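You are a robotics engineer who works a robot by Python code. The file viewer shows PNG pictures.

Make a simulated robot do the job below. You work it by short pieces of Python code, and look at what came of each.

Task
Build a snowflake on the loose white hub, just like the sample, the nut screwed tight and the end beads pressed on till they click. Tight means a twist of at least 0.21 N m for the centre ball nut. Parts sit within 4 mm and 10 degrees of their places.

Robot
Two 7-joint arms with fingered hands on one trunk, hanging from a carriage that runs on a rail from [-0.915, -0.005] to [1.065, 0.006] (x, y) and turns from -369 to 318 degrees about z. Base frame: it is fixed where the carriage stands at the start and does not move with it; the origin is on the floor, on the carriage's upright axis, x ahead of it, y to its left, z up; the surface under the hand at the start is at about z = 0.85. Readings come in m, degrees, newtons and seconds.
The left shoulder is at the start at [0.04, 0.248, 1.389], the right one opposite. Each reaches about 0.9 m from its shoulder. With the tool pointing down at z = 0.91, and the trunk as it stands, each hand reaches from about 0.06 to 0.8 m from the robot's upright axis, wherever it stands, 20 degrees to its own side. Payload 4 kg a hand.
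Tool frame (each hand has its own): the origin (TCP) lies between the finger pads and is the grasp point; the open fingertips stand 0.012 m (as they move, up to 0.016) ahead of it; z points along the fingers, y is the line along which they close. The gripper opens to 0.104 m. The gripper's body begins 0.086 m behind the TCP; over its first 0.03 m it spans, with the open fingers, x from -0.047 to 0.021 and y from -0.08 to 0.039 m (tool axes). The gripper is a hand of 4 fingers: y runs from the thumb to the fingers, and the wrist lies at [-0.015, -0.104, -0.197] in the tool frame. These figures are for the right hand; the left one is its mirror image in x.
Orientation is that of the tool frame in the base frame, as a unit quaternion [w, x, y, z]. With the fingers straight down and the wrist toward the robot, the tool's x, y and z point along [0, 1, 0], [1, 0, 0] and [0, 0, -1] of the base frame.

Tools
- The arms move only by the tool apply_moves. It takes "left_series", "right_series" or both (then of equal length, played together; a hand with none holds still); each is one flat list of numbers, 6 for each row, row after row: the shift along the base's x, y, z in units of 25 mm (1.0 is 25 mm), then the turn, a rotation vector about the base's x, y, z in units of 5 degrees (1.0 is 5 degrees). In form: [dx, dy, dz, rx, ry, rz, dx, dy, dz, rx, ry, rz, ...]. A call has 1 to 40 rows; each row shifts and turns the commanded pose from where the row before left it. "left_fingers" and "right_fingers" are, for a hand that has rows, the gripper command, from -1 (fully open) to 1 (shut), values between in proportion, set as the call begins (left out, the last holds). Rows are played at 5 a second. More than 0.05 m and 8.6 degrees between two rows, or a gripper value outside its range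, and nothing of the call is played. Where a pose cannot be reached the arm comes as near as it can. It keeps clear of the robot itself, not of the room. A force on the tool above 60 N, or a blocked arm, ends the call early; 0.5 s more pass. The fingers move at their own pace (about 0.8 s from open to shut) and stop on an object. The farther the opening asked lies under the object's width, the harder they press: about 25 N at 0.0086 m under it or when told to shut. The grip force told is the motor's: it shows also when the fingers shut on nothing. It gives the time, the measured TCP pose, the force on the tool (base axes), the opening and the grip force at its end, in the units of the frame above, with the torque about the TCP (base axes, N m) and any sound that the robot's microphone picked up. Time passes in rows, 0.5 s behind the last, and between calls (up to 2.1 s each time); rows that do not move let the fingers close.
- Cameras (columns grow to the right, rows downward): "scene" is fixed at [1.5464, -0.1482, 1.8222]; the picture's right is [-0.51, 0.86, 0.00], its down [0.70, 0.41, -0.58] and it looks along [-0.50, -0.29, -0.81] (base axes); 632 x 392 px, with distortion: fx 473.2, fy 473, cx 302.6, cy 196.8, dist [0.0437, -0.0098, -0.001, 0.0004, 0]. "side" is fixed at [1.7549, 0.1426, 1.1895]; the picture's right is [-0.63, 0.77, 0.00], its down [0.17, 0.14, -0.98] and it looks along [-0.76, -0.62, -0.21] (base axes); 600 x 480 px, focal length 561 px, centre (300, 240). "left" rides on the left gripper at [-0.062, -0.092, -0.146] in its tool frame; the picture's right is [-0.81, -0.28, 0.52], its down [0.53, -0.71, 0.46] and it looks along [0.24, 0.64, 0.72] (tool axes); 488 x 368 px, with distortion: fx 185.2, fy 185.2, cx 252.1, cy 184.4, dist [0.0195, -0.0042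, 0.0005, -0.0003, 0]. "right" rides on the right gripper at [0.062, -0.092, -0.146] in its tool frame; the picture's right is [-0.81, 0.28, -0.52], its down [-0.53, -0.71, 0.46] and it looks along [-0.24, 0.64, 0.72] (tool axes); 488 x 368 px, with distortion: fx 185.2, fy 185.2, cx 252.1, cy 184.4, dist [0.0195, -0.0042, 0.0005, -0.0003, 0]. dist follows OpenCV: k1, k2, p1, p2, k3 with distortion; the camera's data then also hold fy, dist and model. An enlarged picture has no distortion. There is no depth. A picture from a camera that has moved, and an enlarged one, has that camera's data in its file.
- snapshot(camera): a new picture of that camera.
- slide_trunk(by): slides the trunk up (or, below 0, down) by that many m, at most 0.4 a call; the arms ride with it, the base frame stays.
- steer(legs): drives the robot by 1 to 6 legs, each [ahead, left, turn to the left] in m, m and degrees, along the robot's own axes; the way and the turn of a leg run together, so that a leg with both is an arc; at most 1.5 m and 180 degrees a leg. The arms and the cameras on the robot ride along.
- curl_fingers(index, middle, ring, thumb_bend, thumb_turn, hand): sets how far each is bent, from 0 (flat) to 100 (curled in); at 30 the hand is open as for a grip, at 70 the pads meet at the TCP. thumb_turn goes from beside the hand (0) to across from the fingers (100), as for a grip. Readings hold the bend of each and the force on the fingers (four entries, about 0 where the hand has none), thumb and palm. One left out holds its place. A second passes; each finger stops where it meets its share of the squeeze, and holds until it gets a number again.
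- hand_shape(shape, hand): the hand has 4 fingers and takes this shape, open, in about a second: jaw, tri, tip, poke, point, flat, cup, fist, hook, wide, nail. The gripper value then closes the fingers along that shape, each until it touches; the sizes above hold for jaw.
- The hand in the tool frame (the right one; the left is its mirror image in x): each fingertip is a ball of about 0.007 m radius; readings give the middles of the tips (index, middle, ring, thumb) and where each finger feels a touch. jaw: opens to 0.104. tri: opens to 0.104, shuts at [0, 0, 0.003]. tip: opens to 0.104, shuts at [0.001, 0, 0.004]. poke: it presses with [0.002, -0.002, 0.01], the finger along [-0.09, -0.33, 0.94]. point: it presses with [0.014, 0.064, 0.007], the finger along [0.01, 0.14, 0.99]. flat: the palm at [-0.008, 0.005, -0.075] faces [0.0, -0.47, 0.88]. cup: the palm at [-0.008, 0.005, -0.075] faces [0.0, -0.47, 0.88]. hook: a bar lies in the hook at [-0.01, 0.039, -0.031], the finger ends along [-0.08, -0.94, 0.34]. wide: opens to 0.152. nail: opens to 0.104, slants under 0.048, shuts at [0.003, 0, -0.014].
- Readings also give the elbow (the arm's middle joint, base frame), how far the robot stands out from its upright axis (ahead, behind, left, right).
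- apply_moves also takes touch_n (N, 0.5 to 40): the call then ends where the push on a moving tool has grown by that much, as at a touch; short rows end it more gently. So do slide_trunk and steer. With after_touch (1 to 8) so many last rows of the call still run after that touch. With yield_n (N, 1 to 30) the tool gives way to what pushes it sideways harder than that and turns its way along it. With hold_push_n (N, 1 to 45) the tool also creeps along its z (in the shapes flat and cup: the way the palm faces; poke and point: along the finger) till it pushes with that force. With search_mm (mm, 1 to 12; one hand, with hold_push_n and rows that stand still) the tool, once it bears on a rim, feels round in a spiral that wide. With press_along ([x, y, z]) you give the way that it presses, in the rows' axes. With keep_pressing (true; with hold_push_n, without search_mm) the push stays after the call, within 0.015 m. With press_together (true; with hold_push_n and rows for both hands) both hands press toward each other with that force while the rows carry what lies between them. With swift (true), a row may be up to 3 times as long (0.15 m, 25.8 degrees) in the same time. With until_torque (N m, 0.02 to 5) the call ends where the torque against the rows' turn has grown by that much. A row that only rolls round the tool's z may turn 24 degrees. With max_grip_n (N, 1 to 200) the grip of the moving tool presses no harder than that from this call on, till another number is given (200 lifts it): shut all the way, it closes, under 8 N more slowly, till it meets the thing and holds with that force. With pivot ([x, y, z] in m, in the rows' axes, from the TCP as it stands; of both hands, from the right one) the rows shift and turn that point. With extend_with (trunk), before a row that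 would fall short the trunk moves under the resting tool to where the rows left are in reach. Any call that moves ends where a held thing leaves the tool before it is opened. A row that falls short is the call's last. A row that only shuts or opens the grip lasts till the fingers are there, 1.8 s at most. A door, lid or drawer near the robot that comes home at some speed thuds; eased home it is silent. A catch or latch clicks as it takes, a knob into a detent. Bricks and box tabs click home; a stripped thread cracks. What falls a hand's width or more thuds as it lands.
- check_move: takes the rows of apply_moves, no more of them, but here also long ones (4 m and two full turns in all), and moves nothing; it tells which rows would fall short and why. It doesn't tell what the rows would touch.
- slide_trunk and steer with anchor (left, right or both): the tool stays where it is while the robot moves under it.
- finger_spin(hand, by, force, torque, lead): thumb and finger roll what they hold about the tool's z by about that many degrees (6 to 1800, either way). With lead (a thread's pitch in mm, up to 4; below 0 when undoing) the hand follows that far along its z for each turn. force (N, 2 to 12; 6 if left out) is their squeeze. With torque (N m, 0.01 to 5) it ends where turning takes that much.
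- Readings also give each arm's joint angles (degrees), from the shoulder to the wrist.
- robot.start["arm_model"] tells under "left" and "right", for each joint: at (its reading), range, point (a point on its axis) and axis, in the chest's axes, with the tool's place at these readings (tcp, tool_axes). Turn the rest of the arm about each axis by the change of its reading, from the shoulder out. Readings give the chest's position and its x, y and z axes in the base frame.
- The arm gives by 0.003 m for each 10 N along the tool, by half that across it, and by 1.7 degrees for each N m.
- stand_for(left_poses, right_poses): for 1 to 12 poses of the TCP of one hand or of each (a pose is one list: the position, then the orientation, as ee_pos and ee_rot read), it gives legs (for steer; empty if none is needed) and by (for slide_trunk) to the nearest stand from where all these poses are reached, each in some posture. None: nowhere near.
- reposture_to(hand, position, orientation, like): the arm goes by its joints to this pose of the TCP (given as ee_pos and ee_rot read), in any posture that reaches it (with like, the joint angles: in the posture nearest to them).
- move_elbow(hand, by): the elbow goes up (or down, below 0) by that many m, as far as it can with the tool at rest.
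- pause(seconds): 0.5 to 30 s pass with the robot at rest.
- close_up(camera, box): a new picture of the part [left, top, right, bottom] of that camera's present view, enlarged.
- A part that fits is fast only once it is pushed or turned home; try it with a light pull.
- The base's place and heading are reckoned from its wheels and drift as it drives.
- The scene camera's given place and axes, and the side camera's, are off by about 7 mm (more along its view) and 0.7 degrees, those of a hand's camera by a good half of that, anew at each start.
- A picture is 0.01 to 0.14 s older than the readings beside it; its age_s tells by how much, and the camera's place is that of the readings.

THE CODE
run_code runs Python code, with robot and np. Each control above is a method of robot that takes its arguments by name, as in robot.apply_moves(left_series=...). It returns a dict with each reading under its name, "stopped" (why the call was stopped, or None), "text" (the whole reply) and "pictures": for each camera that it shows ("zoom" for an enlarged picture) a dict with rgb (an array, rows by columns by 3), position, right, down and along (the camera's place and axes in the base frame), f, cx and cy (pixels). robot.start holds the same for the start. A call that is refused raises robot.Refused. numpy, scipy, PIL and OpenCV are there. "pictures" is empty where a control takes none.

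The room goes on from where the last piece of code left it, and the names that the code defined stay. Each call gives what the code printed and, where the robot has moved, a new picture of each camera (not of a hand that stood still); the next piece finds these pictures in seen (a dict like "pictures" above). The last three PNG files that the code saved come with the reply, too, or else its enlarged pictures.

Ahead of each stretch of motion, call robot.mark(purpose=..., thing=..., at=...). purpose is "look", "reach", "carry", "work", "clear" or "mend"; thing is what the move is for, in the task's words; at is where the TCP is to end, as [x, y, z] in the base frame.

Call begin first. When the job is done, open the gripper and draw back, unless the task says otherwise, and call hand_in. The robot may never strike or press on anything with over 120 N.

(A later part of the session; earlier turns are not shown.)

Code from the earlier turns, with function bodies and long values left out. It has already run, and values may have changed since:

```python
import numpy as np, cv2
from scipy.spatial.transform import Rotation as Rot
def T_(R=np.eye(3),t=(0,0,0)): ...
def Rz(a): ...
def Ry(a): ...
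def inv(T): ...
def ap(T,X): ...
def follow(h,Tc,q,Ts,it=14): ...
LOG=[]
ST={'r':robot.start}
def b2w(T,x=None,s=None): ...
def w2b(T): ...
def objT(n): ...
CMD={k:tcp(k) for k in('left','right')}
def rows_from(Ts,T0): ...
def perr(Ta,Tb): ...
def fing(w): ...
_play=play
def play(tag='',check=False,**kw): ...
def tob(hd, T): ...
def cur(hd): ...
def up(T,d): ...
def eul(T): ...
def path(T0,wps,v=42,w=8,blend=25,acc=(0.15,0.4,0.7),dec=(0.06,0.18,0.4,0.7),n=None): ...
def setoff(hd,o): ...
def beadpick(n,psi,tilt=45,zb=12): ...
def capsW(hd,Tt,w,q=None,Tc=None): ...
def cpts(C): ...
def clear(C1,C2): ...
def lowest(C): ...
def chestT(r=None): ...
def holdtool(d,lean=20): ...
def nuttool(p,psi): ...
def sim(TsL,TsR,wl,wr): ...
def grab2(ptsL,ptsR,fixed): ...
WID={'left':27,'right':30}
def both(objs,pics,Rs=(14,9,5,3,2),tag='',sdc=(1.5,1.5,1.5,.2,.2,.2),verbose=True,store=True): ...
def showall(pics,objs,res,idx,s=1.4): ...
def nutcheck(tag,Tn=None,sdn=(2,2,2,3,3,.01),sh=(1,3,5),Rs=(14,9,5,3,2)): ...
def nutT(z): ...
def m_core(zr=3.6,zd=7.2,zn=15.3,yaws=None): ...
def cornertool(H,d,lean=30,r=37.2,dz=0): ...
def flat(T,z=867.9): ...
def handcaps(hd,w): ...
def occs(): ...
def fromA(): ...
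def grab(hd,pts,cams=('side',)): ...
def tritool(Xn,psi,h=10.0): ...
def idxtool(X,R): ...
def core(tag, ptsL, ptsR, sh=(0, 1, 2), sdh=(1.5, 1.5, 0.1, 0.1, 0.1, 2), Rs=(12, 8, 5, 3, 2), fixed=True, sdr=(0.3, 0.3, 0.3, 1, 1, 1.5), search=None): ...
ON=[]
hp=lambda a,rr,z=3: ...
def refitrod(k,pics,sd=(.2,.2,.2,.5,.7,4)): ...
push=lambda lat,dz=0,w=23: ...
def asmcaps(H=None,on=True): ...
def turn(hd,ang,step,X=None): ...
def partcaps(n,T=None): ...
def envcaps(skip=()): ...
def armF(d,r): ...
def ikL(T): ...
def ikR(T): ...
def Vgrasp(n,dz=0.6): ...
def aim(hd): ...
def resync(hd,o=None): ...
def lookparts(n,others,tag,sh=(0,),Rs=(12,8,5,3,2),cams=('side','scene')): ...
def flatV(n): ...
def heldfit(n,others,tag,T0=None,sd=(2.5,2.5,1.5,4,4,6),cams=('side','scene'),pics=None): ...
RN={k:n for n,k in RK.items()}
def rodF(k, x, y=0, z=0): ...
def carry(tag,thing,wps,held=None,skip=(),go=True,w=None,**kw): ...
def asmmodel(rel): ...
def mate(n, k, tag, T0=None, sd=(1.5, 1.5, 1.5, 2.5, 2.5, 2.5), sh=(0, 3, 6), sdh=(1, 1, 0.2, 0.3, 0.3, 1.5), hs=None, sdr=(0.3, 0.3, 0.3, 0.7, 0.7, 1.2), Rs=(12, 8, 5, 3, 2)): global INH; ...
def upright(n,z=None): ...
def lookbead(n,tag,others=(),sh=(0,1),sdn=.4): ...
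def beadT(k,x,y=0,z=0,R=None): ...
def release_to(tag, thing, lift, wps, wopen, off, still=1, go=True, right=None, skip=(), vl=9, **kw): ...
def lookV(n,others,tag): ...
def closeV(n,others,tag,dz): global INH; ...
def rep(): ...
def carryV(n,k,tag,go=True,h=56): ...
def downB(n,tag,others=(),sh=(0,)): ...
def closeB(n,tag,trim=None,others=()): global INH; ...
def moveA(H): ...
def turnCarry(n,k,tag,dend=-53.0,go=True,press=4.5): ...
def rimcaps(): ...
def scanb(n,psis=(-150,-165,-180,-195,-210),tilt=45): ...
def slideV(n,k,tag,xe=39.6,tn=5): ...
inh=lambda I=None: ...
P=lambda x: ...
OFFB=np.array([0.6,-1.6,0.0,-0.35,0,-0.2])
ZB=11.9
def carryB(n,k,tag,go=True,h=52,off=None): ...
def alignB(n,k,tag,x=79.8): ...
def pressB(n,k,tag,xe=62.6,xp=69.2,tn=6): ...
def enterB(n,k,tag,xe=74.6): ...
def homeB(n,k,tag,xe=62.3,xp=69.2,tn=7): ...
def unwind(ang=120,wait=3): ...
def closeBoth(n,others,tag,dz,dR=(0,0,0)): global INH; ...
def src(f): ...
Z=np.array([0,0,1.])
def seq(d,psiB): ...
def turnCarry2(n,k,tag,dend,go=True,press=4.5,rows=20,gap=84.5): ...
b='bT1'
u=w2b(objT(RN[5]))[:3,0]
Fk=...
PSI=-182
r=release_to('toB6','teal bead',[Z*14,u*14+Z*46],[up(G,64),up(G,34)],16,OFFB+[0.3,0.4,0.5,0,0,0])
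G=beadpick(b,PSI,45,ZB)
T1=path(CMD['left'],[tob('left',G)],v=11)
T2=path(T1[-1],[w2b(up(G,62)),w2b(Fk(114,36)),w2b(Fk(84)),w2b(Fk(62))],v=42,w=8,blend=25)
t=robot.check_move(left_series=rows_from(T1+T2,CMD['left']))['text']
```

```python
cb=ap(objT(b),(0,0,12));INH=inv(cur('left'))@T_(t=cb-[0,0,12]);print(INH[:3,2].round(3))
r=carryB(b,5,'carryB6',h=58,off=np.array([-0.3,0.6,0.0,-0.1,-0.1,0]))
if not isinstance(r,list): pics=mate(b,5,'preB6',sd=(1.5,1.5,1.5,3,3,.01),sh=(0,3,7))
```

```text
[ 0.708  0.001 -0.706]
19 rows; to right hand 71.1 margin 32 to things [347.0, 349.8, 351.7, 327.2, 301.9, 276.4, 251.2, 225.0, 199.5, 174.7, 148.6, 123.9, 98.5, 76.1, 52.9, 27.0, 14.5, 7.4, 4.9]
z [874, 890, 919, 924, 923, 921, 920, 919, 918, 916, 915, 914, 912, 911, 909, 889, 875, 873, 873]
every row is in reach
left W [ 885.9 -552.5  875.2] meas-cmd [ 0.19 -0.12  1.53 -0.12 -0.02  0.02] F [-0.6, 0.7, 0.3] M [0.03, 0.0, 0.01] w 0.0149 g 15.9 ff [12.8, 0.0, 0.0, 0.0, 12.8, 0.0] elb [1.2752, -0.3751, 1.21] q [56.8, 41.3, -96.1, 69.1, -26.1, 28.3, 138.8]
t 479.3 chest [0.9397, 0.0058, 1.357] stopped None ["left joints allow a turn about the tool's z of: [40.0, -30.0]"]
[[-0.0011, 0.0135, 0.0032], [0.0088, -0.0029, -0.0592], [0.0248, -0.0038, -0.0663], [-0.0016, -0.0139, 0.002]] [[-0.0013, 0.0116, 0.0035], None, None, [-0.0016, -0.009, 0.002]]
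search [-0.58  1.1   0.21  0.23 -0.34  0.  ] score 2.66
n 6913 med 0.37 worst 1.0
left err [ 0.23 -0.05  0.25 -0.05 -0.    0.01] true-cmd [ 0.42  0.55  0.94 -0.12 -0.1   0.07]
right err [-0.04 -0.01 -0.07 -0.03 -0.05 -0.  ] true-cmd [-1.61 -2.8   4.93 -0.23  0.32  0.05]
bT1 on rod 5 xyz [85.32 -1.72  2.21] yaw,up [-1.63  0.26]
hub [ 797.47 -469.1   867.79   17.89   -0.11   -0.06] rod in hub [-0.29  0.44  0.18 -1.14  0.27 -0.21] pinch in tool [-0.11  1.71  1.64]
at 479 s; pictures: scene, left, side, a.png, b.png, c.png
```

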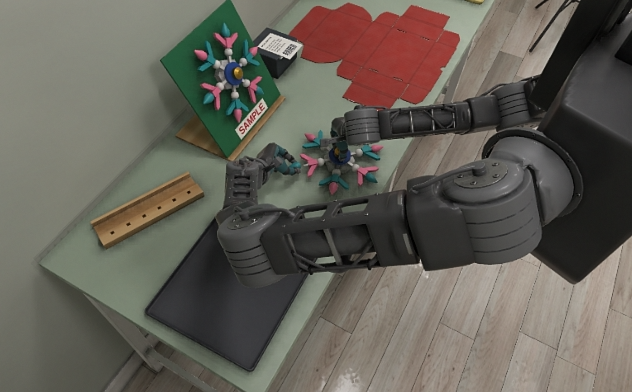

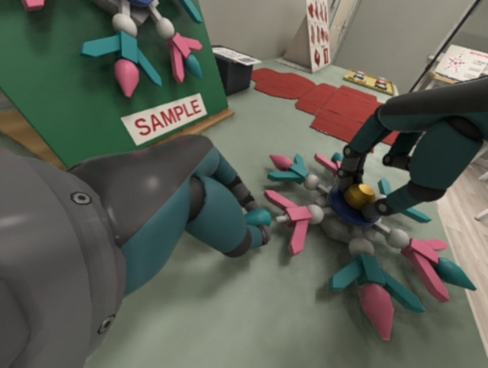

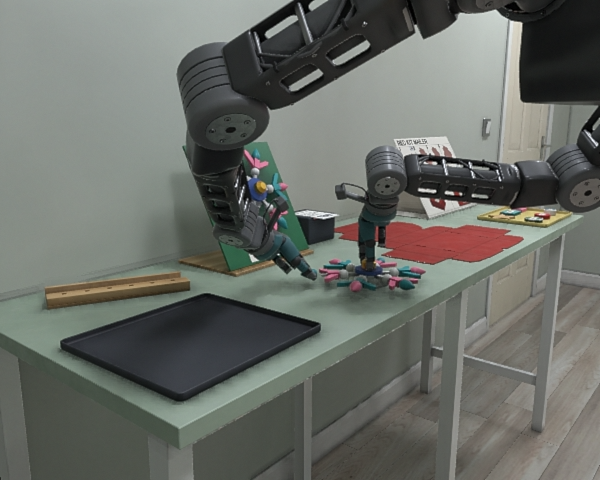

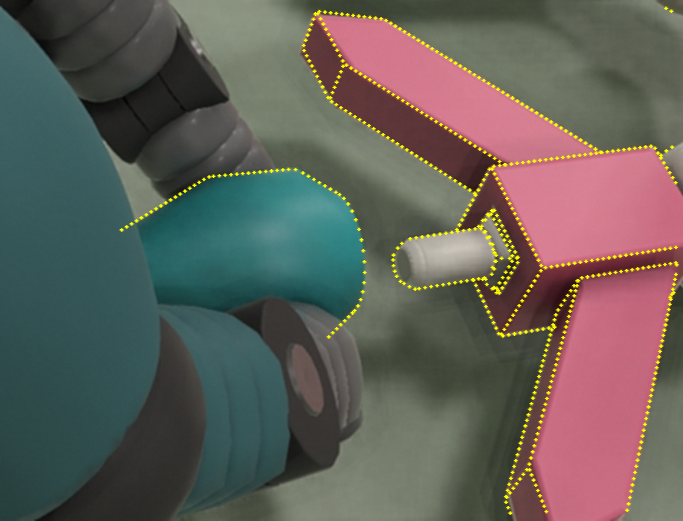

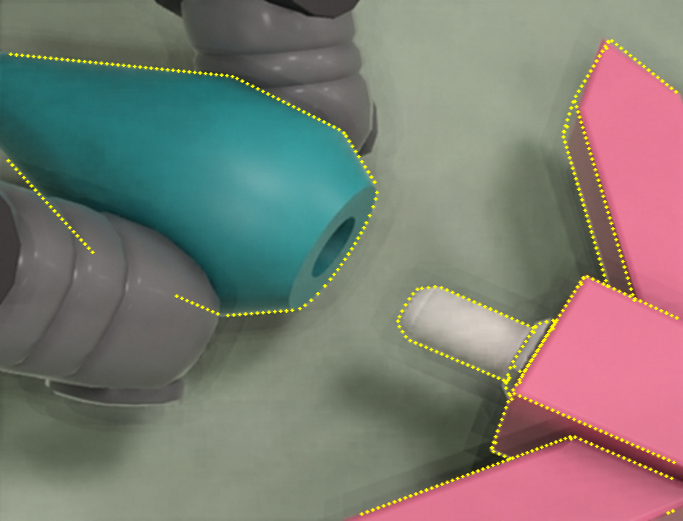

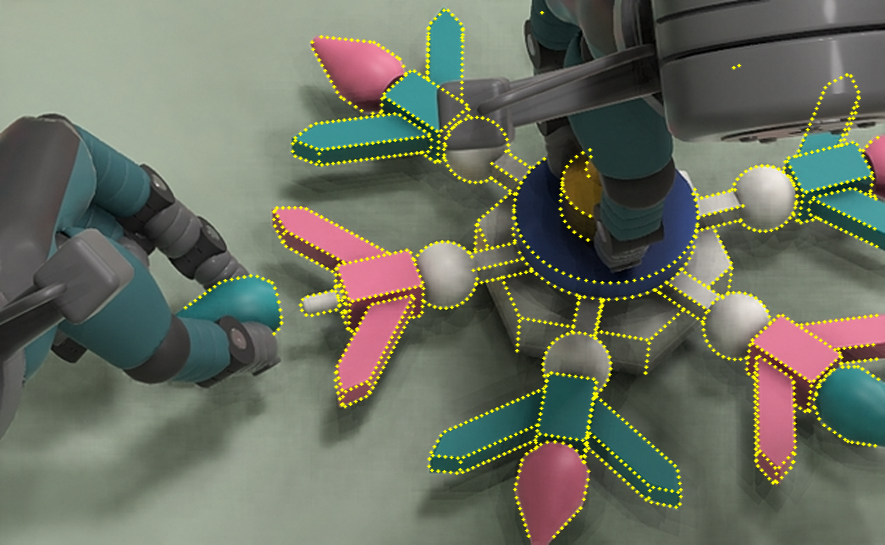

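```python
pics=alignB(b,5,'alignB6',x=79.6)
```

```text
left W [ 883.8 -545.9  872.1] meas-cmd [0.81 0.98 0.69 0.11 0.17 0.01] F [0.2, 0.3, 0.7] M [0.0, -0.02, 0.01] w 0.0148 g 16.0 ff [12.7, 0.1, 0.0, 0.0, 12.8, 0.0] elb [1.2777, -0.3767, 1.2081] q [56.0, 41.8, -96.0, 70.8, -25.7, 25.9, 139.2]
t 480.1 chest [0.9397, 0.0058, 1.3569] stopped None ["left joints allow a turn about the tool's z of: [50.0, -30.0]"]
search [-0.17 -0.39  0.53 -0.1  -3.12 -0.  ] score 2.38
n 7067 med 0.38 worst 1.15
left err [-0.03  0.   -0.12  0.05  0.02 -0.  ] true-cmd [ 0.29  1.16  0.4   0.13 -0.02 -0.01]
right err [-0.01 -0.02 -0.06 -0.01  0.02  0.02] true-cmd [-1.47 -2.6   4.94 -0.2   0.37  0.13]
bT1 on rod 5 xyz [79.57  1.27 -0.71] yaw,up [-3.25 -0.1 ]
hub [ 797.64 -469.02  867.79   17.64   -0.14   -0.07] rod in hub [-0.29  0.48  0.21 -1.13  0.32 -0.19] pinch in tool [0.43 1.78 1.41]
at 480 s; pictures: scene, left, side, a.png, b.png
```

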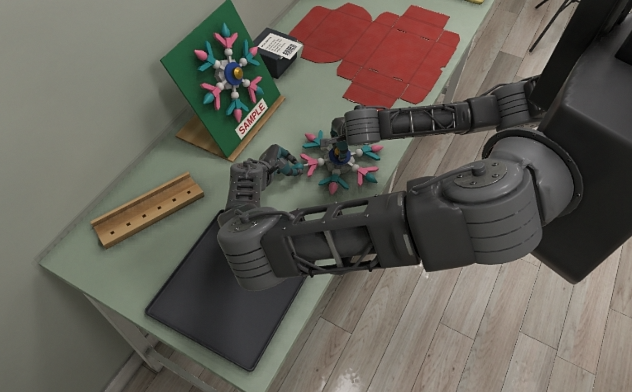

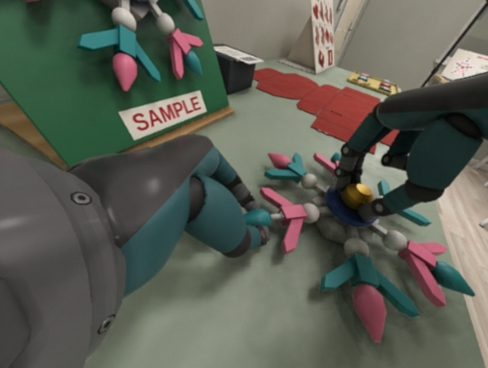

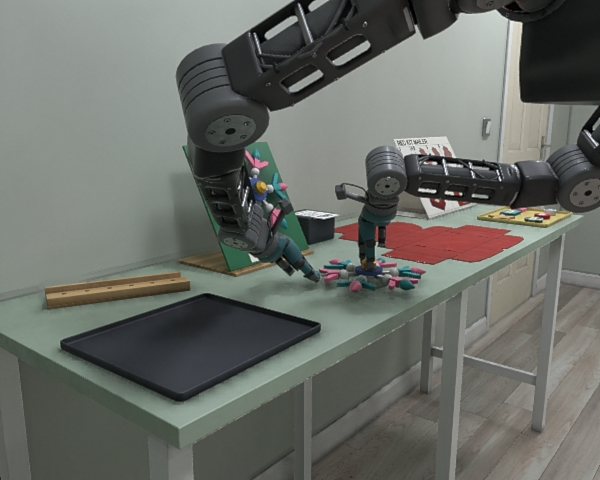

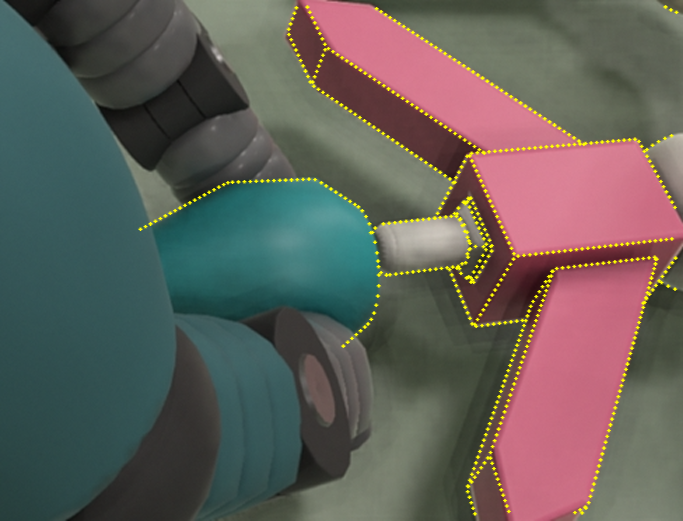

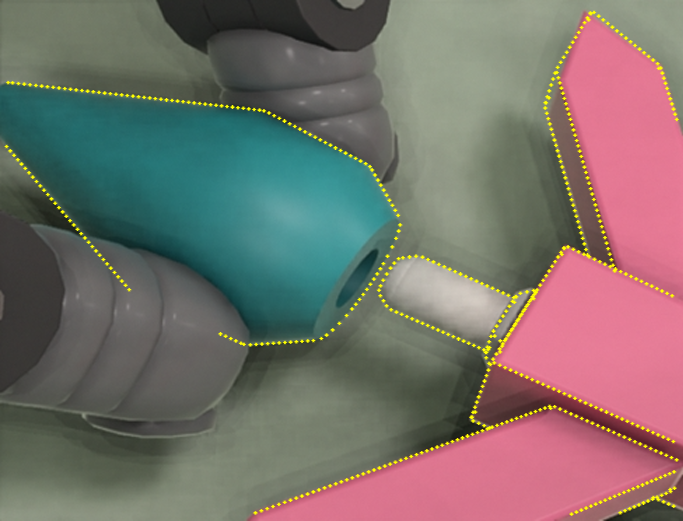

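```python
pics=enterB(b,5,'enterB6')
```

```text
left W [ 879.  -542.8  873.5] meas-cmd [ 0.14  0.97  1.34  0.31 -0.21  0.08] F [-0.3, -0.6, -0.4] M [0.02, 0.02, 0.03] w 0.0148 g 15.6 ff [13.0, 0.0, 0.0, 0.0, 12.7, 0.0] elb [1.2844, -0.3738, 1.2131] q [56.5, 43.0, -97.4, 74.6, -25.6, 20.5, 141.7]
t 480.9 chest [0.9397, 0.0058, 1.357] stopped None ["left joints allow a turn about the tool's z of: [50.0, -30.0]"]
[[-0.0017, 0.0115, 0.0031], [0.0088, -0.0029, -0.0592], [0.0248, -0.0038, -0.0663], [0.0003, -0.014, 0.0012]] [[0.0078, 0.0156, 0.0043], [-0.0095, 0.0172, 0.0037], [-0.0257, -0.0038, -0.0664], [0.0003, -0.0198, 0.0028]]
search [-0.15 -0.22  0.02  0.95 -1.01  0.  ] score 2.51
n 7065 med 0.38 worst 1.02
left err [-0.09  0.   -0.08  0.04 -0.04 -0.01] true-cmd [-0.23  1.86  0.81  0.32 -0.34 -0.03]
right err [-0.03 -0.03 -0.08 -0.    0.03  0.01] true-cmd [-1.56 -2.77  4.77 -0.25  0.35  0.06]
bT1 on rod 5 xyz [73.64  1.01  0.67] yaw,up [-0.79 -0.9 ]
hub [ 797.64 -469.27  867.76   17.28   -0.14   -0.05] rod in hub [-0.31  0.48  0.22 -1.07  0.36 -0.23] pinch in tool [0.47 1.84 1.38]
at 481 s; pictures: scene, left, side, a.png, b.png
```

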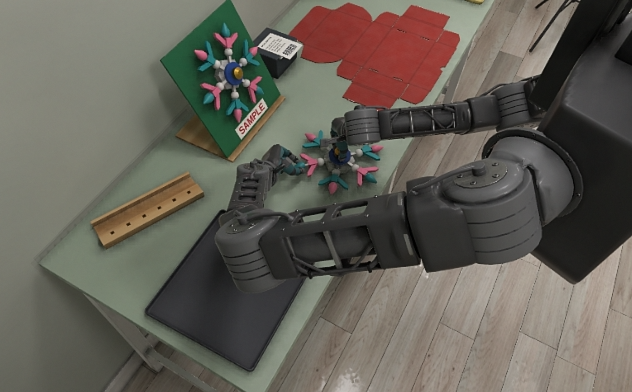

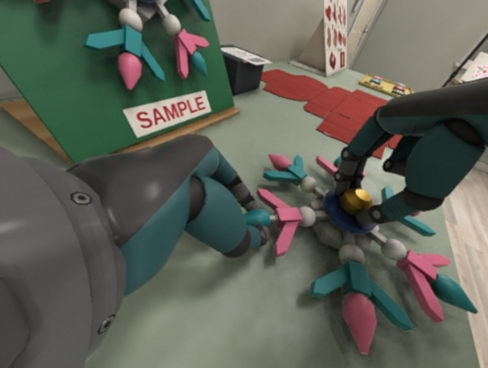

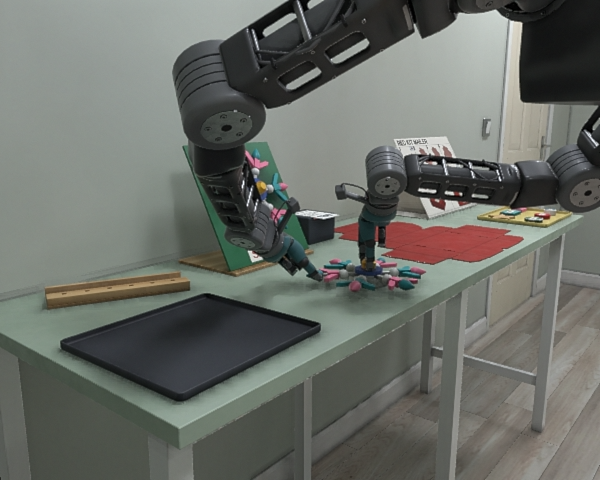

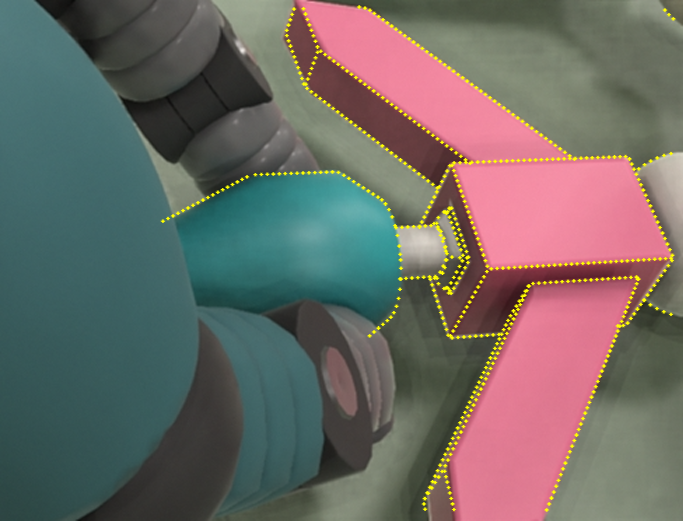

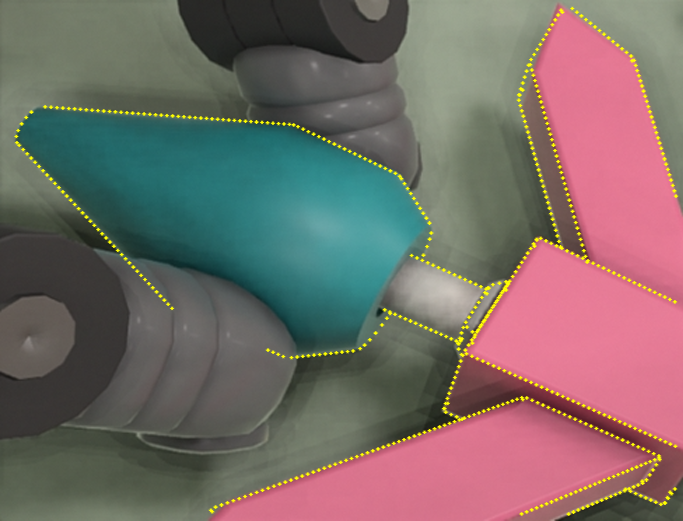

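```python
pics=homeB(b,5,'homeB6')
```

```text
left W [ 874.9 -539.3  871.3] meas-cmd [-0.16  2.04 -0.4  -0.01 -0.03  0.26] F [-1.9, 1.8, 1.7] M [-0.01, 0.06, 0.0] w 0.0148 g 16.3 ff [13.4, 0.0, 0.1, 0.0, 13.0, 0.1] elb [1.2865, -0.3739, 1.2112] q [56.9, 43.2, -98.4, 76.4, -26.0, 17.5, 142.2]
t 483.3 chest [0.9395, 0.0058, 1.357] stopped None ["left joints allow a turn about the tool's z of: [60.0, -30.0]", 'heard: snap']
right W [ 798.6 -470.4  894.7] meas-cmd [ 0.13 -2.55  4.87 -0.05  0.17 -0.05] F [1.4, -1.4, 5.3] M [0.02, -0.07, 0.02] w 0.0221 g 16.3 ff [9.6, 7.4, 0.0, 0.0, 19.6, 0.0] elb [0.6436, -0.1207, 1.082] q [29.5, 3.8, -62.2, 85.3, -9.9, -97.7, 89.3]
t 483.3 chest [0.9395, 0.0058, 1.357] stopped None ["left joints allow a turn about the tool's z of: [60.0, -30.0]", 'heard: snap']
along rod -2.17 [-2.04  1.    1.65] [[-0.0017, 0.0115, 0.0031], [0.0088, -0.0029, -0.0592], [0.0248, -0.0038, -0.0663], [-0.0026, -0.0147, 0.0021]]
search [ 0.3  -0.11  0.01  0.03 -0.01 -0.12] score 2.31
search [-0.77 -0.23 -1.15  0.13 -0.26  0.  ] score 2.62
n 6992 med 0.36 worst 0.66
left err [-0.07  0.01 -0.11  0.02  0.02  0.01] true-cmd [-0.52  2.71  0.01  0.1  -0.25  0.16]
right err [-0.02 -0.07  0.02  0.07  0.06  0.04] true-cmd [-1.36 -2.73  4.9  -0.2   0.3   0.13]
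bT1 on rod 5 xyz [66.34 -0.03 -0.04] yaw,up [-0.03  0.31]
hub [ 797.91 -469.33  867.77   17.15   -0.2     0.02] rod in hub [-0.25  0.41  0.13 -0.73  0.2  -0.31] pinch in tool [-1.46  1.78  1.95]
at 483 s; pictures: scene, left, side, a.png, b.png, c.png
```

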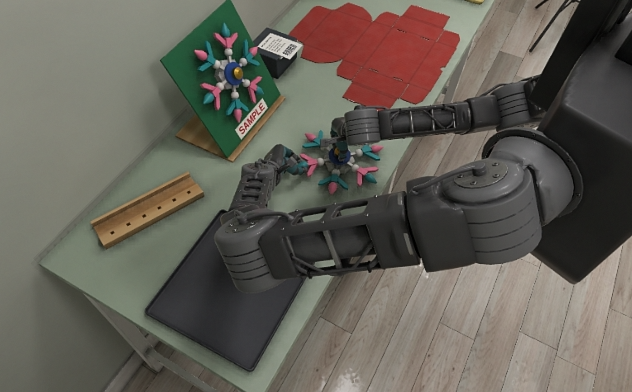

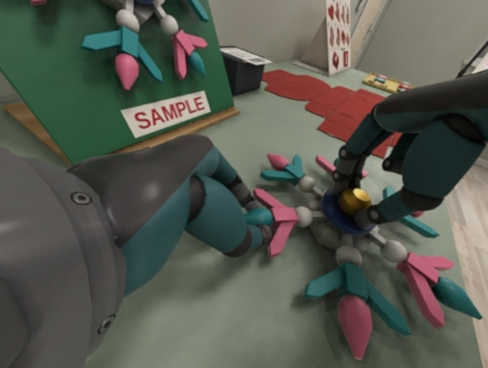

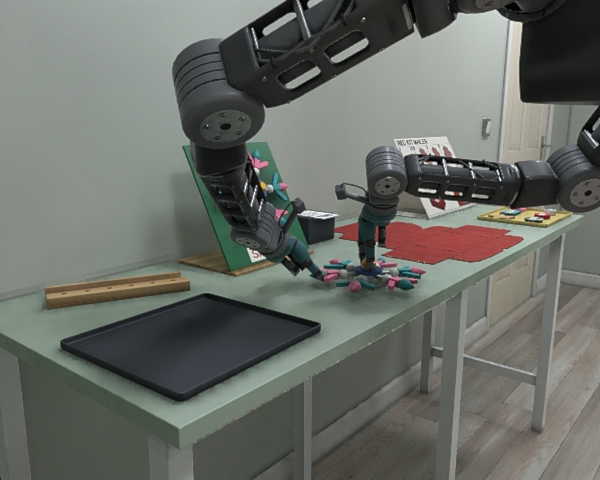

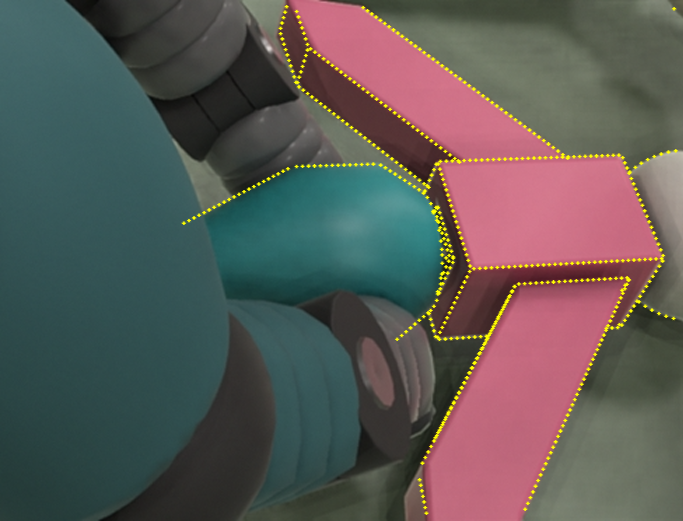

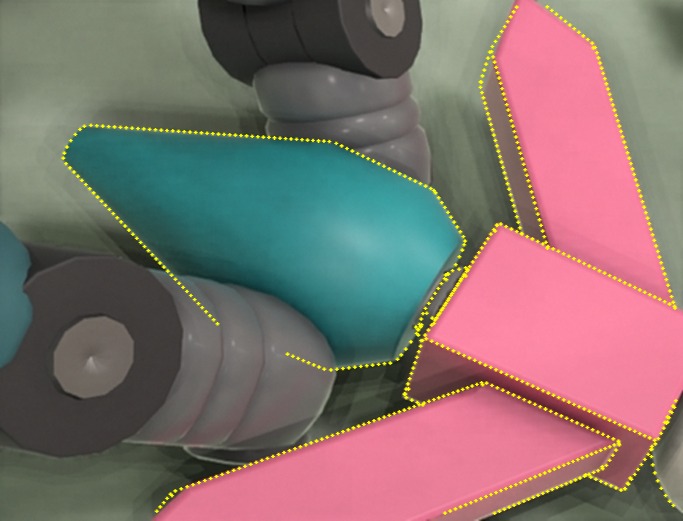

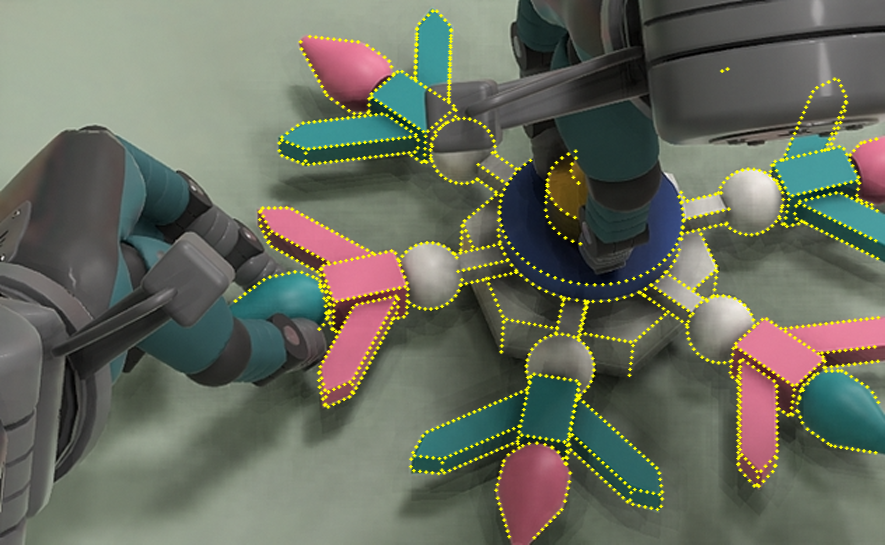

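```python
ON.append('bT1')
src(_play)
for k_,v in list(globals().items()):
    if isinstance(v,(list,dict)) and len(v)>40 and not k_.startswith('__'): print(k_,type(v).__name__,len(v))
```

```text
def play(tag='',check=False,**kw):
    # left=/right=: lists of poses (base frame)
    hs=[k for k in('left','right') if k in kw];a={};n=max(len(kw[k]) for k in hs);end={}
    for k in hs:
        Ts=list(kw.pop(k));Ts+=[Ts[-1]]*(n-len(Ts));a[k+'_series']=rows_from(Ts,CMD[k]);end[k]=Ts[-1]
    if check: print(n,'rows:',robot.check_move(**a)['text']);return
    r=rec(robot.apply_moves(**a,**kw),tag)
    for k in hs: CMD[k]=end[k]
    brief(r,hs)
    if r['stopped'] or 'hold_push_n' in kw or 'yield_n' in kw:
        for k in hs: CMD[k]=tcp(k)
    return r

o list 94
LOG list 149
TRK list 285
at 483 s; pictures: none, as the robot has not moved
```

```python
e=LOG[-1];print(type(e), (list(e.keys())[:60] if isinstance(e,dict) else [type(x) for x in e]))
def unpack(e):
    if isinstance(e,dict): return e.get('tag',''),e
    tag=[x for x in e if isinstance(x,str)];d=[x for x in e if isinstance(x,dict)];return (tag[0] if tag else ''),d[0]
for i,e in enumerate(LOG):
    tag,d=unpack(e)
    if i>45:
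        M=d.get('right_torque');F=d.get('left_force')
        R=Rot.from_quat(np.roll(d['right_ee_rot'],-1)).as_matrix() if 'right_ee_rot' in d else None
        print(i,tag,'Mz',None if M is None else M[2],'psi',None if R is None else round(float(np.degrees(np.arctan2(R[1,1],R[0,1])))),'Fl',F,(d.get('stopped') or '')[:25])
```

```text
<class 'tuple'> [<class 'str'>, <class 'dict'>]
46 shapeR Mz None psi -108 Fl [-0.5, -0.3, -0.4] 
47 repost Mz None psi -92 Fl [0.5, -0.1, 0.7] 
48 preN Mz None psi -91 Fl [0.5, -0.1, -0.5] 
49 downN Mz None psi -91 Fl [-0.2, 0.3, -0.7] 
50 closeN Mz None psi -91 Fl [0.4, -0.4, -0.9] 
51 carryN Mz None psi -91 Fl [0.1, -0.5, -0.7] 
52 downH Mz None psi -91 Fl [-0.1, -0.3, 0.4] 
53 closeH Mz None psi -91 Fl [0.1, 0.7, 0.8] 
54 setN Mz None psi -91 Fl [-1.2, -0.1, 0.2] 
55 pressN Mz None psi -91 Fl [0.7, -0.9, -0.9] stopped in row 4 (right h
56 spin1 Mz None psi -91 Fl [0.4, 0.4, 1.6] 
57 levelH Mz None psi -91 Fl [0.1, 0.6, -0.9] 
58 spin2 Mz None psi -91 Fl [0.9, -0.4, 11.1] the jaws are shut, and ho
59 unload Mz None psi -91 Fl [0.7, 0.2, 2.2] stopped in row 6 (left ha
60 hoverC Mz None psi -91 Fl [-0.1, 0.6, -0.5] 
61 tri Mz None psi -91 Fl [-0.5, 0.6, 0.4] 
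62 toNut Mz None psi -46 Fl [0.4, -1.0, 1.0] 
63 pushRod Mz None psi -46 Fl [-0.5, -0.7, 0.1] 
64 pushRod2 Mz None psi -46 Fl [0.8, 0.1, -0.2] 
65 backRod Mz None psi -46 Fl [-0.5, 0.4, 1.0] 
66 pushRod3 Mz None psi -46 Fl [-0.2, 0.4, -0.4] 
67 toCorner Mz None psi -46 Fl [-0.1, 0.1, 0.8] 
68 pressHub Mz None psi -46 Fl [4.3, -0.4, 17.7] 
69 tighten Mz None psi -95 Fl [0.3, -3.1, 15.5] stopped in row 27 (right 
70 pause Mz None psi -95 Fl [0.7, -3.7, 16.2] 
71 pause Mz None psi -95 Fl [0.2, -3.6, 14.6] 
72 pause Mz None psi -95 Fl [0.4, -3.4, 14.5] 
73 tighten2 Mz None psi -103 Fl [1.2, -4.2, 14.3] stopped in row 7 (right h
74 toV1 Mz None psi -96 Fl [1.0, -0.4, -0.5] 
75 downV1 Mz None psi -96 Fl [0.1, -0.2, -0.3] 
76 closeV1 Mz None psi -96 Fl [0.0, -0.4, -0.2] 
77 carryV1 Mz None psi -96 Fl [0.5, 0.4, -0.9] 
78 slideV1 Mz None psi -96 Fl [-0.8, -0.3, 0.3] 
79 toB1 Mz None psi -96 Fl [-0.6, -0.3, 0.4] 
80 downB1 Mz None psi -96 Fl [0.5, 0.6, -0.4] 
81 trimB1 Mz None psi -96 Fl [0.5, 0.2, -0.1] 
82 closeB1 Mz None psi -96 Fl [-0.4, -1.2, 1.5] 
83 carryB1 Mz None psi -96 Fl [0.4, -0.7, 0.3] 
84 alignB1 Mz None psi -96 Fl [0.1, 0.8, -0.1] 
85 pushB1 Mz None psi -96 Fl [1.2, -1.5, 0.1] 
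86 pullB1 Mz None psi -96 Fl [-1.7, 1.3, 0.6] 
87 toV2 Mz None psi -96 Fl [0.3, 0.3, -0.2] 
88 closeV2 Mz None psi -96 Fl [0.7, 0.1, -0.5] 
89 carryV2 Mz None psi -96 Fl [-0.2, 0.4, -0.1] 
90 slideV2 Mz None psi -96 Fl [0.2, 0.6, -0.5] 
91 homeV2 Mz None psi -96 Fl [1.6, 0.4, 1.0] 
92 toB2 Mz None psi -96 Fl [-0.5, -0.4, -0.5] 
93 downB2 Mz None psi -96 Fl [-0.2, -0.9, -0.2] 
94 trimcloseB2 Mz None psi -96 Fl [-0.7, 0.9, 0.4] 
95 closeB2 Mz None psi -96 Fl [0.2, -0.7, 2.0] 
96 carryB2 Mz None psi -96 Fl [-0.2, 0.2, 0.1] 
97 pressB2 Mz None psi -96 Fl [-2.9, -0.6, -0.5] 
98 toV3 Mz None psi 24 Fl [0.2, 0.9, 3.2] 
99 closeV3 Mz None psi 24 Fl [-0.1, -0.7, -0.2] 
100 grip Mz None psi 24 Fl [-0.3, 0.1, -0.2] 
101 carryV3 Mz None psi -96 Fl [-0.3, -0.5, 0.0] 
102 slideV3 Mz None psi -96 Fl [1.6, -0.6, 0.4] 
103 toB3 Mz None psi -96 Fl [0.4, 0.4, 1.5] 
104 downB3 Mz None psi -96 Fl [0.3, -0.8, 0.1] 
105 trimcloseB3 Mz None psi -96 Fl [0.3, -1.1, -0.5] 
106 closeB3 Mz None psi -96 Fl [-0.3, 0.5, 0.6] 
107 carryB3 Mz None psi -96 Fl [-0.8, 0.0, 0.1] 
108 pressB3 Mz None psi -96 Fl [-2.6, 2.6, 1.8] 
109 toV4 Mz None psi -96 Fl [-0.6, 1.0, 1.8] 
110 closeV4 Mz None psi -96 Fl [0.1, 0.3, -0.4] 
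111 carryV4 Mz None psi -96 Fl [-0.5, -0.2, -1.1] 
112 slideV4 Mz None psi -96 Fl [3.3, -0.2, -0.1] stopped in row 13 (left h
113 easeV4 Mz None psi -96 Fl [0.4, 0.0, -0.5] 
114 slideV4b Mz None psi -96 Fl [1.7, 0.1, -0.4] 
115 toB4 Mz None psi -96 Fl [0.7, 0.1, -0.2] 
116 downB4 Mz None psi -96 Fl [0.5, -0.8, 0.1] 
117 closeB4 Mz None psi -96 Fl [-0.3, -0.5, 3.1] 
118 carryB4 Mz None psi -96 Fl [-0.3, 0.5, 0.1] 
119 alignB4 Mz None psi -96 Fl [-0.2, -0.6, -0.3] 
120 pressB4 Mz None psi -96 Fl [2.4, 1.3, -1.1] stopped in row 8 (left ha
121 easeB4 Mz None psi -96 Fl [-0.6, -0.3, -0.3] 
122 alignB4b Mz None psi -96 Fl [-1.1, -0.1, -0.1] 
123 enterB4 Mz None psi -96 Fl [-0.1, 0.2, 0.5] 
124 homeB4 Mz None psi -96 Fl [-2.8, -0.9, 1.8] 
125 toV5 Mz None psi 28 Fl [-0.3, 0.8, -0.5] 
126 closeV5 Mz None psi 28 Fl [0.5, -0.2, 0.9] 
127 carryV5 Mz None psi -95 Fl [0.0, -0.1, -0.2] 
128 slideV5 Mz None psi -95 Fl [-0.4, -0.1, 0.5] 
129 toB5 Mz None psi -95 Fl [0.4, -0.3, 0.3] 
130 downB5 Mz None psi -95 Fl [0.7, -0.2, -0.5] 
131 trimcloseB5 Mz None psi -95 Fl [0.2, -0.2, 0.1] 
132 closeB5 Mz None psi -95 Fl [0.4, 0.5, 0.6] 
133 carryB5 Mz None psi -95 Fl [-0.3, -0.2, -0.6] 
134 alignB5 Mz None psi -95 Fl [0.3, -0.8, -0.5] 
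135 enterB5 Mz None psi -95 Fl [0.3, -0.1, 0.3] 
136 homeB5 Mz None psi -95 Fl [-1.3, 1.8, 3.3] 
137 toV6 Mz None psi -95 Fl [-0.3, 0.1, -0.5] 
138 closeV6 Mz None psi -95 Fl [0.0, -0.4, 0.1] 
139 carryV6 Mz None psi -141 Fl [0.0, -0.5, -0.1] 
140 slideV6 Mz None psi -141 Fl [0.6, -0.8, -0.2] 
141 toB6 Mz None psi -141 Fl [0.5, 0.1, 0.7] 
142 downB6 Mz None psi -141 Fl [-0.8, 0.0, -0.1] 
143 trimcloseB6 Mz None psi -141 Fl [-0.2, -0.6, 0.5] 
144 closeB6 Mz None psi -141 Fl [-0.3, 0.7, -0.1] 
145 carryB6 Mz None psi -141 Fl [-0.6, 0.7, 0.3] 
146 alignB6 Mz None psi -141 Fl [0.2, 0.3, 0.7] 
147 enterB6 Mz None psi -141 Fl [-0.3, -0.6, -0.4] 
148 homeB6 Mz None psi -141 Fl [-1.9, 1.8, 1.7]
at 483 s; pictures: none, as the robot has not moved
```

```python
tag,d=unpack(LOG[-1]);ks=[k for k in d if 'torque' in k];print(ks)
kk=[k for k in ks if k.startswith('right')][0]
print([(unpack(e)[0],unpack(e)[1].get(kk,[0,0,None])[2]) for e in LOG[66:]])
print(unpack(LOG[69])[1]['stopped'],'|',unpack(LOG[73])[1]['stopped'])
```

```text
[]
Traceback (most recent call last):
  File "code205", line 2, in <module>
    kk=[k for k in ks if k.startswith('right')][0]
       ~~~~~~~~~~~~~~~~~~~~~~~~~~~~~~~~~~~~~~~~^^^
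IndexError: list index out of range
at 483 s; pictures: none, as the robot has not moved
```

```python
print([(unpack(e)[0],unpack(e)[1]['right_moment'][2]) for e in LOG[66:]])
print(unpack(LOG[69])[1]['stopped'],'|',unpack(LOG[73])[1]['stopped'])
print([(unpack(e)[0],unpack(e)[1]['heard']) for e in LOG if unpack(e)[1].get('heard')])
```

```text
[('pushRod3', -0.02), ('toCorner', 0.01), ('pressHub', 0.04), ('tighten', 0.23), ('pause', 0.21), ('pause', 0.23), ('pause', 0.25), ('tighten2', 0.28), ('toV1', 0.03), ('downV1', 0.01), ('closeV1', 0.0), ('carryV1', -0.05), ('slideV1', 0.03), ('toB1', 0.04), ('downB1', -0.02), ('trimB1', 0.0), ('closeB1', -0.04), ('carryB1', 0.02), ('alignB1', 0.0), ('pushB1', 0.07), ('pullB1', 0.1), ('toV2', 0.01), ('closeV2', -0.04), ('carryV2', -0.02), ('slideV2', 0.0), ('homeV2', 0.0), ('toB2', 0.0), ('downB2', -0.01), ('trimcloseB2', -0.01), ('closeB2', -0.02), ('carryB2', -0.04), ('pressB2', 0.02), ('toV3', 0.02), ('closeV3', 0.0), ('grip', 0.04), ('carryV3', 0.0), ('slideV3', -0.02), ('toB3', -0.02), ('downB3', -0.03), ('trimcloseB3', -0.01), ('closeB3', 0.02), ('carryB3', -0.01), ('pressB3', 0.02), ('toV4', 0.01), ('closeV4', 0.02), ('carryV4', 0.0), ('slideV4', -0.01), ('easeV4', 0.02), ('slideV4b', 0.06), ('toB4', 0.01), ('downB4', 0.0), ('closeB4', 0.01), ('carryB4', 0.0), ('alignB4', 0.03), ('pressB4', -0.02), ('easeB4', 0.04), ('alignB4b', 0.05), ('enterB4', 0.02), ('homeB4', 0.05), ('toV5', 0.0), ('closeV5', 0.01), ('carryV5', -0.02), ('slideV5', 0.04), ('toB5', 0.01), ('downB5', 0.01), ('trimcloseB5', -0.01), ('closeB5', -0.04), ('carryB5', 0.01), ('alignB5', -0.02), ('enterB5', 0.0), ('homeB5', 0.02), ('toV6', 0.0), ('closeV6', -0.03), ('carryV6', 0.02), ('slideV6', 0.02), ('toB6', -0.01), ('downB6', -0.02), ('trimcloseB6', -0.01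), ('closeB6', -0.01), ('carryB6', -0.03), ('alignB6', 0.03), ('enterB6', 0.02), ('homeB6', 0.02)]
stopped in row 27 (right hand): the torque grew by the amount asked; the commanded pose is now the measured one | stopped in row 7 (right hand): the torque grew by the amount asked; the commanded pose is now the measured one
[('pushB1', 'snap'), ('pressB2', 'snap'), ('pressB3', 'snap'), ('homeB4', 'snap'), ('homeB5', 'snap'), ('homeB6', 'snap')]
at 483 s; pictures: none, as the robot has not moved
```

```python
for e in LOG[62:63]+LOG[68:75]:
    tag,d=unpack(e);print(tag,d['t'],'z',d['right_ee_pos'],'F',d['right_force'],d.get('right_mean force'),'M',d['right_moment'],'ff',d['right_finger forces'],'touch',d['right_touch'],'tips',d['right_fingertips'],'| left F',d['left_force'],'M',d['left_moment'],d['left_ee_pos'])
print(eul(objT('disc')),eul(objT('nut')))
```

```text
Traceback (most recent call last):
  File "code208", line 2, in <module>
    tag,d=unpack(e);print(tag,d['t'],'z',d['right_ee_pos'],'F',d['right_force'],d.get('right_mean force'),'M',d['right_moment'],'ff',d['right_finger forces'],'touch',d['right_touch'],'tips',d['right_fingertips'],'| left F',d['left_force'],'M',d['left_moment'],d['left_ee_pos'])
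                                                                                                                                                                      ~^^^^^^^^^^^^^^^
KeyError: 'right_touch'
at 483 s; pictures: none, as the robot has not moved
```

```python
for e in LOG[62:63]+LOG[68:75]:
    tag,d=unpack(e);print(tag,d['t'],'z',d['right_ee_pos'],'F',d['right_force'],d.get('right_mean force'),'M',d['right_moment'],'ff',d['right_finger forces'],'touch',d.get('right_touch'),'tips',d['right_fingertips'],'| left F',d['left_force'],'M',d['left_moment'],d['left_ee_pos'])
print(eul(objT('disc')),eul(objT('nut')))
```

```text
toNut 252.0 z [0.767, -0.4122, 0.8964] F [0.3, 0.4, -1.3] None M [-0.03, 0.02, -0.03] ff [0.0, 0.1, 0.0, 0.1, 0.0, 0.0] touch None tips [[0.0072, 0.0282, 0.0043], [-0.0089, 0.0284, 0.0035], [-0.0242, -0.0071, -0.0566], [-0.0004, -0.0288, 0.0023]] | left F [0.4, -1.0, 1.0] M [0.0, 0.03, -0.01] [0.7783, -0.497, 0.8764]
pressHub 264.5 z [0.7666, -0.4126, 0.8963] F [-2.8, 1.2, 0.2] [-1.72, 1.59, 0.0] M [0.04, 0.02, 0.04] ff [10.5, 13.0, 0.1, 0.0, 23.3, 0.0] touch [[0.0076, 0.0127, 0.0033], [-0.0065, 0.013, 0.0031], None, [0.0011, -0.0137, 0.0031]] tips [[0.0096, 0.0173, 0.0026], [-0.0078, 0.0179, 0.0028], [-0.0253, -0.0037, -0.066], [0.0011, -0.019, 0.0029]] | left F [4.3, -0.4, 17.7] M [0.32, -0.25, -0.1] [0.7921, -0.4395, 0.8807]
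tighten 272.4 z [0.7693, -0.4101, 0.8964] F [0.2, 4.0, 0.0] None M [0.05, -0.02, 0.23] ff [12.3, 10.4, 0.0, 0.0, 24.9, 0.0] touch [[0.0059, 0.0118, 0.0028], [-0.0081, 0.0131, 0.0028], None, [-0.0011, -0.016, 0.0023]] tips [[0.009, 0.016, 0.0025], [-0.01, 0.0171, 0.003], [-0.0253, -0.0037, -0.066], [-0.0013, -0.02, 0.0027]] | left F [0.3, -3.1, 15.5] M [0.23, -0.21, -0.06] [0.7919, -0.4419, 0.8804]
pause 272.9 z [0.7692, -0.4101, 0.8964] F [0.6, 3.7, 0.2] [0.67, 4.03, -0.07] M [0.0, 0.01, 0.21] ff [12.4, 10.4, 0.1, 0.0, 25.1, 0.1] touch [[0.0064, 0.0119, 0.0032], [-0.0079, 0.013, 0.0032], None, [-0.001, -0.0153, 0.0038]] tips [[0.009, 0.016, 0.0025], [-0.01, 0.0171, 0.003], [-0.0253, -0.0037, -0.066], [-0.0013, -0.02, 0.0027]] | left F [0.7, -3.7, 16.2] M [0.22, -0.19, -0.07] [0.7907, -0.4429, 0.8805]
pause 273.4 z [0.7693, -0.41, 0.8965] F [-0.5, 4.3, 0.1] [0.7, 3.89, 0.53] M [0.02, 0.02, 0.23] ff [12.2, 10.3, 0.1, 0.0, 24.9, 0.0] touch [[0.0059, 0.0124, 0.0033], [-0.0078, 0.0135, 0.0019], None, [-0.0016, -0.015, 0.0035]] tips [[0.009, 0.016, 0.0025], [-0.01, 0.0171, 0.003], [-0.0253, -0.0037, -0.066], [-0.0013, -0.02, 0.0027]] | left F [0.2, -3.6, 14.6] M [0.21, -0.21, -0.06] [0.7922, -0.442, 0.8816]
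pause 273.9 z [0.7692, -0.4096, 0.8965] F [1.2, 4.0, 0.1] [0.43, 4.09, 0.16] M [-0.01, 0.02, 0.25] ff [12.6, 9.9, 0.1, 0.0, 25.0, 0.1] touch [[0.0066, 0.0125, 0.0028], [-0.0082, 0.0131, 0.0024], None, [-0.0002, -0.0152, 0.0031]] tips [[0.009, 0.016, 0.0025], [-0.01, 0.0171, 0.003], [-0.0253, -0.0037, -0.066], [0.0003, -0.0199, 0.0023]] | left F [0.4, -3.4, 14.5] M [0.18, -0.22, -0.07] [0.7919, -0.4415, 0.8811]
tighten2 277.1 z [0.7705, -0.4117, 0.8967] F [-0.3, 6.1, 1.7] None M [0.07, -0.02, 0.28] ff [11.7, 10.3, 0.0, 0.0, 25.2, 0.1] touch [[0.0059, 0.0125, 0.0026], [-0.0077, 0.0125, 0.0028], None, [-0.0002, -0.0151, 0.0029]] tips [[0.009, 0.016, 0.0025], [-0.01, 0.0171, 0.003], [-0.0253, -0.0037, -0.066], [0.0003, -0.0199, 0.0023]] | left F [1.2, -4.2, 14.3] M [0.2, -0.19, -0.05] [0.7923, -0.4422, 0.8814]
toV1 282.7 z [0.803, -0.4603, 0.8964] F [0.3, -0.7, -0.3] None M [-0.04, -0.02, 0.03] ff [8.3, 8.1, 0.0, 0.1, 15.2, 0.1] touch [[0.0067, 0.0136, 0.0035], [-0.0071, 0.0139, 0.0034], None, [0.0003, -0.0136, 0.0029]] tips [[0.009, 0.0185, 0.003], [-0.0086, 0.017, 0.0031], [-0.0253, -0.0037, -0.066], [0.0005, -0.0181, 0.0032]] | left F [1.0, -0.4, -0.5] M [-0.01, 0.01, 0.01] [1.114, -0.5788, 0.8939]
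[ 797.85 -469.75  874.71   17.23   -0.27    0.07] [ 797.99 -469.25  883.21   17.23    0.28    0.33]
at 483 s; pictures: none, as the robot has not moved
```

```python
u=w2b(objT(RN[5]))[:3,0];C0=CMD['left'];CR0=CMD['right']
a=[C0]+path(C0,[T_(t=u*9+Z*9)@C0],v=9,acc=(.25,.6),dec=())
Tend=T_(t=C0[:3,3]+[150,20,125])@T_(Rz(-22)@C0[:3,:3]@Ry(25))
TsL=a+path(a[-1],[T_(t=u*28+Z*50)@C0,Tend],v=36,w=7,blend=22,acc=(.35,.6),dec=(.1,.3,.6))
TsR=[CR0]*5+[up(CR0,z) for z in(1.5,3,3.8)];TsR+=[TsR[-1]]*(len(TsL)-len(TsR))
Tc=chestT();oL=follow('left',Tc,ST['r']['left_joint angles'],TsL);CRc=capsW('right',cur('right'),29,ST['r']['right_joint angles'],Tc);env=envcaps([])+asmcaps()
print(len(TsL),[clear(capsW('left',b2w(T),25,o[0],Tc),env)[0].item() for T,o in zip(TsL,oL)],min(clear(capsW('left',b2w(T),25,o[0],Tc),CRc)[0] for T,o in zip(TsL,oL)),np.round(oL[-1][0]),min(abs(o[0][5]) for o in oL))
t=robot.check_move(left_series=rows_from(TsL,C0),right_series=rows_from(TsR,CR0))['text'].split('\n')[0];print(t)
if 'every row is in reach' in t:
    robot.mark(purpose='clear',thing='teal bead',at=(Tend[:3,3]/1000).round(4).tolist())
    r=play('clearL',left=TsL,right=TsR,left_fingers=fing(25));WID['left']=25
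    core('afterL',[],[hp(300,80),hp(0,0)],sh=None,search=(1,1,.1,.1,.1,2),Rs=(14,9,5,3,2));rep()
```

```text
13 [0.1, 0.9, 1.3, 3.6, 11.1, 29.4, 52.3, 75.5, 102.9, 129.1, 145.2, 153.4, 156.2] 46.3 [  86.   70. -113.  105.  -64.   32.  157.] 17.203131594384452
every row is in reach
left W [1026.2 -517.   996.3] meas-cmd [ 1.44  3.14 -0.3   0.22 -0.    0.09] F [-0.1, 0.3, -0.4] M [-0.03, -0.02, 0.04] w 0.0265 g 0.1 ff [0.1, 0.1, 0.0, 0.1, 0.1, 0.0] elb [1.395, -0.3411, 1.3553] q [96.8, 68.0, -126.7, 105.8, -56.8, 28.1, 152.9]
right W [ 798.2 -468.2  895.3] meas-cmd [-0.27 -0.35  1.67  0.05  0.38 -0.05] F [1.1, -1.1, 1.1] M [0.06, -0.02, 0.0] w 0.0224 g 10.8 ff [6.1, 5.2, 0.0, 0.0, 11.7, 0.1] elb [0.6436, -0.1207, 1.082] q [29.5, 3.8, -62.3, 85.3, -9.9, -98.1, 89.2]
t 487.1 chest [0.9398, 0.006, 1.3569] stopped None ["left joints allow a turn about the tool's z of: [340.0, -10.0]", "right joints allow a turn about the tool's z of: [40.0, -220.0]"]
search [ 0.81  1.   -0.01 -0.02 -0.02 -0.08] score 2.29
n 3577 med 0.38 worst 0.57
right err [-1.34  0.54 -1.01  0.04  0.   -0.09] true-cmd [-2.7  -2.19  3.89 -0.15  0.3   0.04]
hub [ 798.42 -468.09  867.79   17.12   -0.19   -0.04] nut [ 0.1   0.05 15.41] tips {0: [0.9, 0.0], 1: [-0.9, 0.6], 2: [-0.7, 0.7], 3: [-0.5, 0.8], 4: [0.9, 0.8], 5: [-1.1, 0.1]}
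  VT3 arm 0 r,side,up [63.   0.5 -0.6] yaw,up [2.  0.7] roll 0.3
  bP3 arm 0 r,side,up [89.2  0.9  0. ] yaw,up [0.1 0.6] tip [123.2   1.    0.4]
  VP2 arm 1 r,side,up [63.6  0.1 -0.2] yaw,up [-0.   0.4] roll 0.5
  bT2 arm 1 r,side,up [89.3 -0.3  0.1] yaw,up [-0.   0.6] tip [123.3  -0.3   0.5]
  VT2 arm 2 r,side,up [63.3 -0.4  0.1] yaw,up [0.5 0. ] roll 0.1
  bP1 arm 2 r,side,up [89.3 -0.8  0.4] yaw,up [0.4 0.9] tip [123.3  -0.6   0.9]
  VP3 arm 3 r,side,up [63.  0. -0.] yaw,up [-0.   0.8] roll -0.1
  bT3 arm 3 r,side,up [88.8 -0.   0.5] yaw,up [-0.4 -0. ] tip [122.8  -0.3   0.5]
  VT1 arm 4 r,side,up [63.3  0.1 -0.1] yaw,up [1.2 0.2] roll -0.2
  bP2 arm 4 r,side,up [89.2  0.1  0.6] yaw,up [ 0.5 -0.4] tip [123.2   0.4   0.3]
  VP1 arm 5 r,side,up [63.  -0.3 -0.4] yaw,up [0.  0.7] roll -0.6
  bT1 arm 5 r,side,up [89.1 -0.9 -0.1] yaw,up [-0.7 -0. ] tip [123.1  -1.4  -0.1]
at 487 s; pictures: scene, left, side, 1859_zoom.png, 1861_zoom.png, 1863_zoom.png
```

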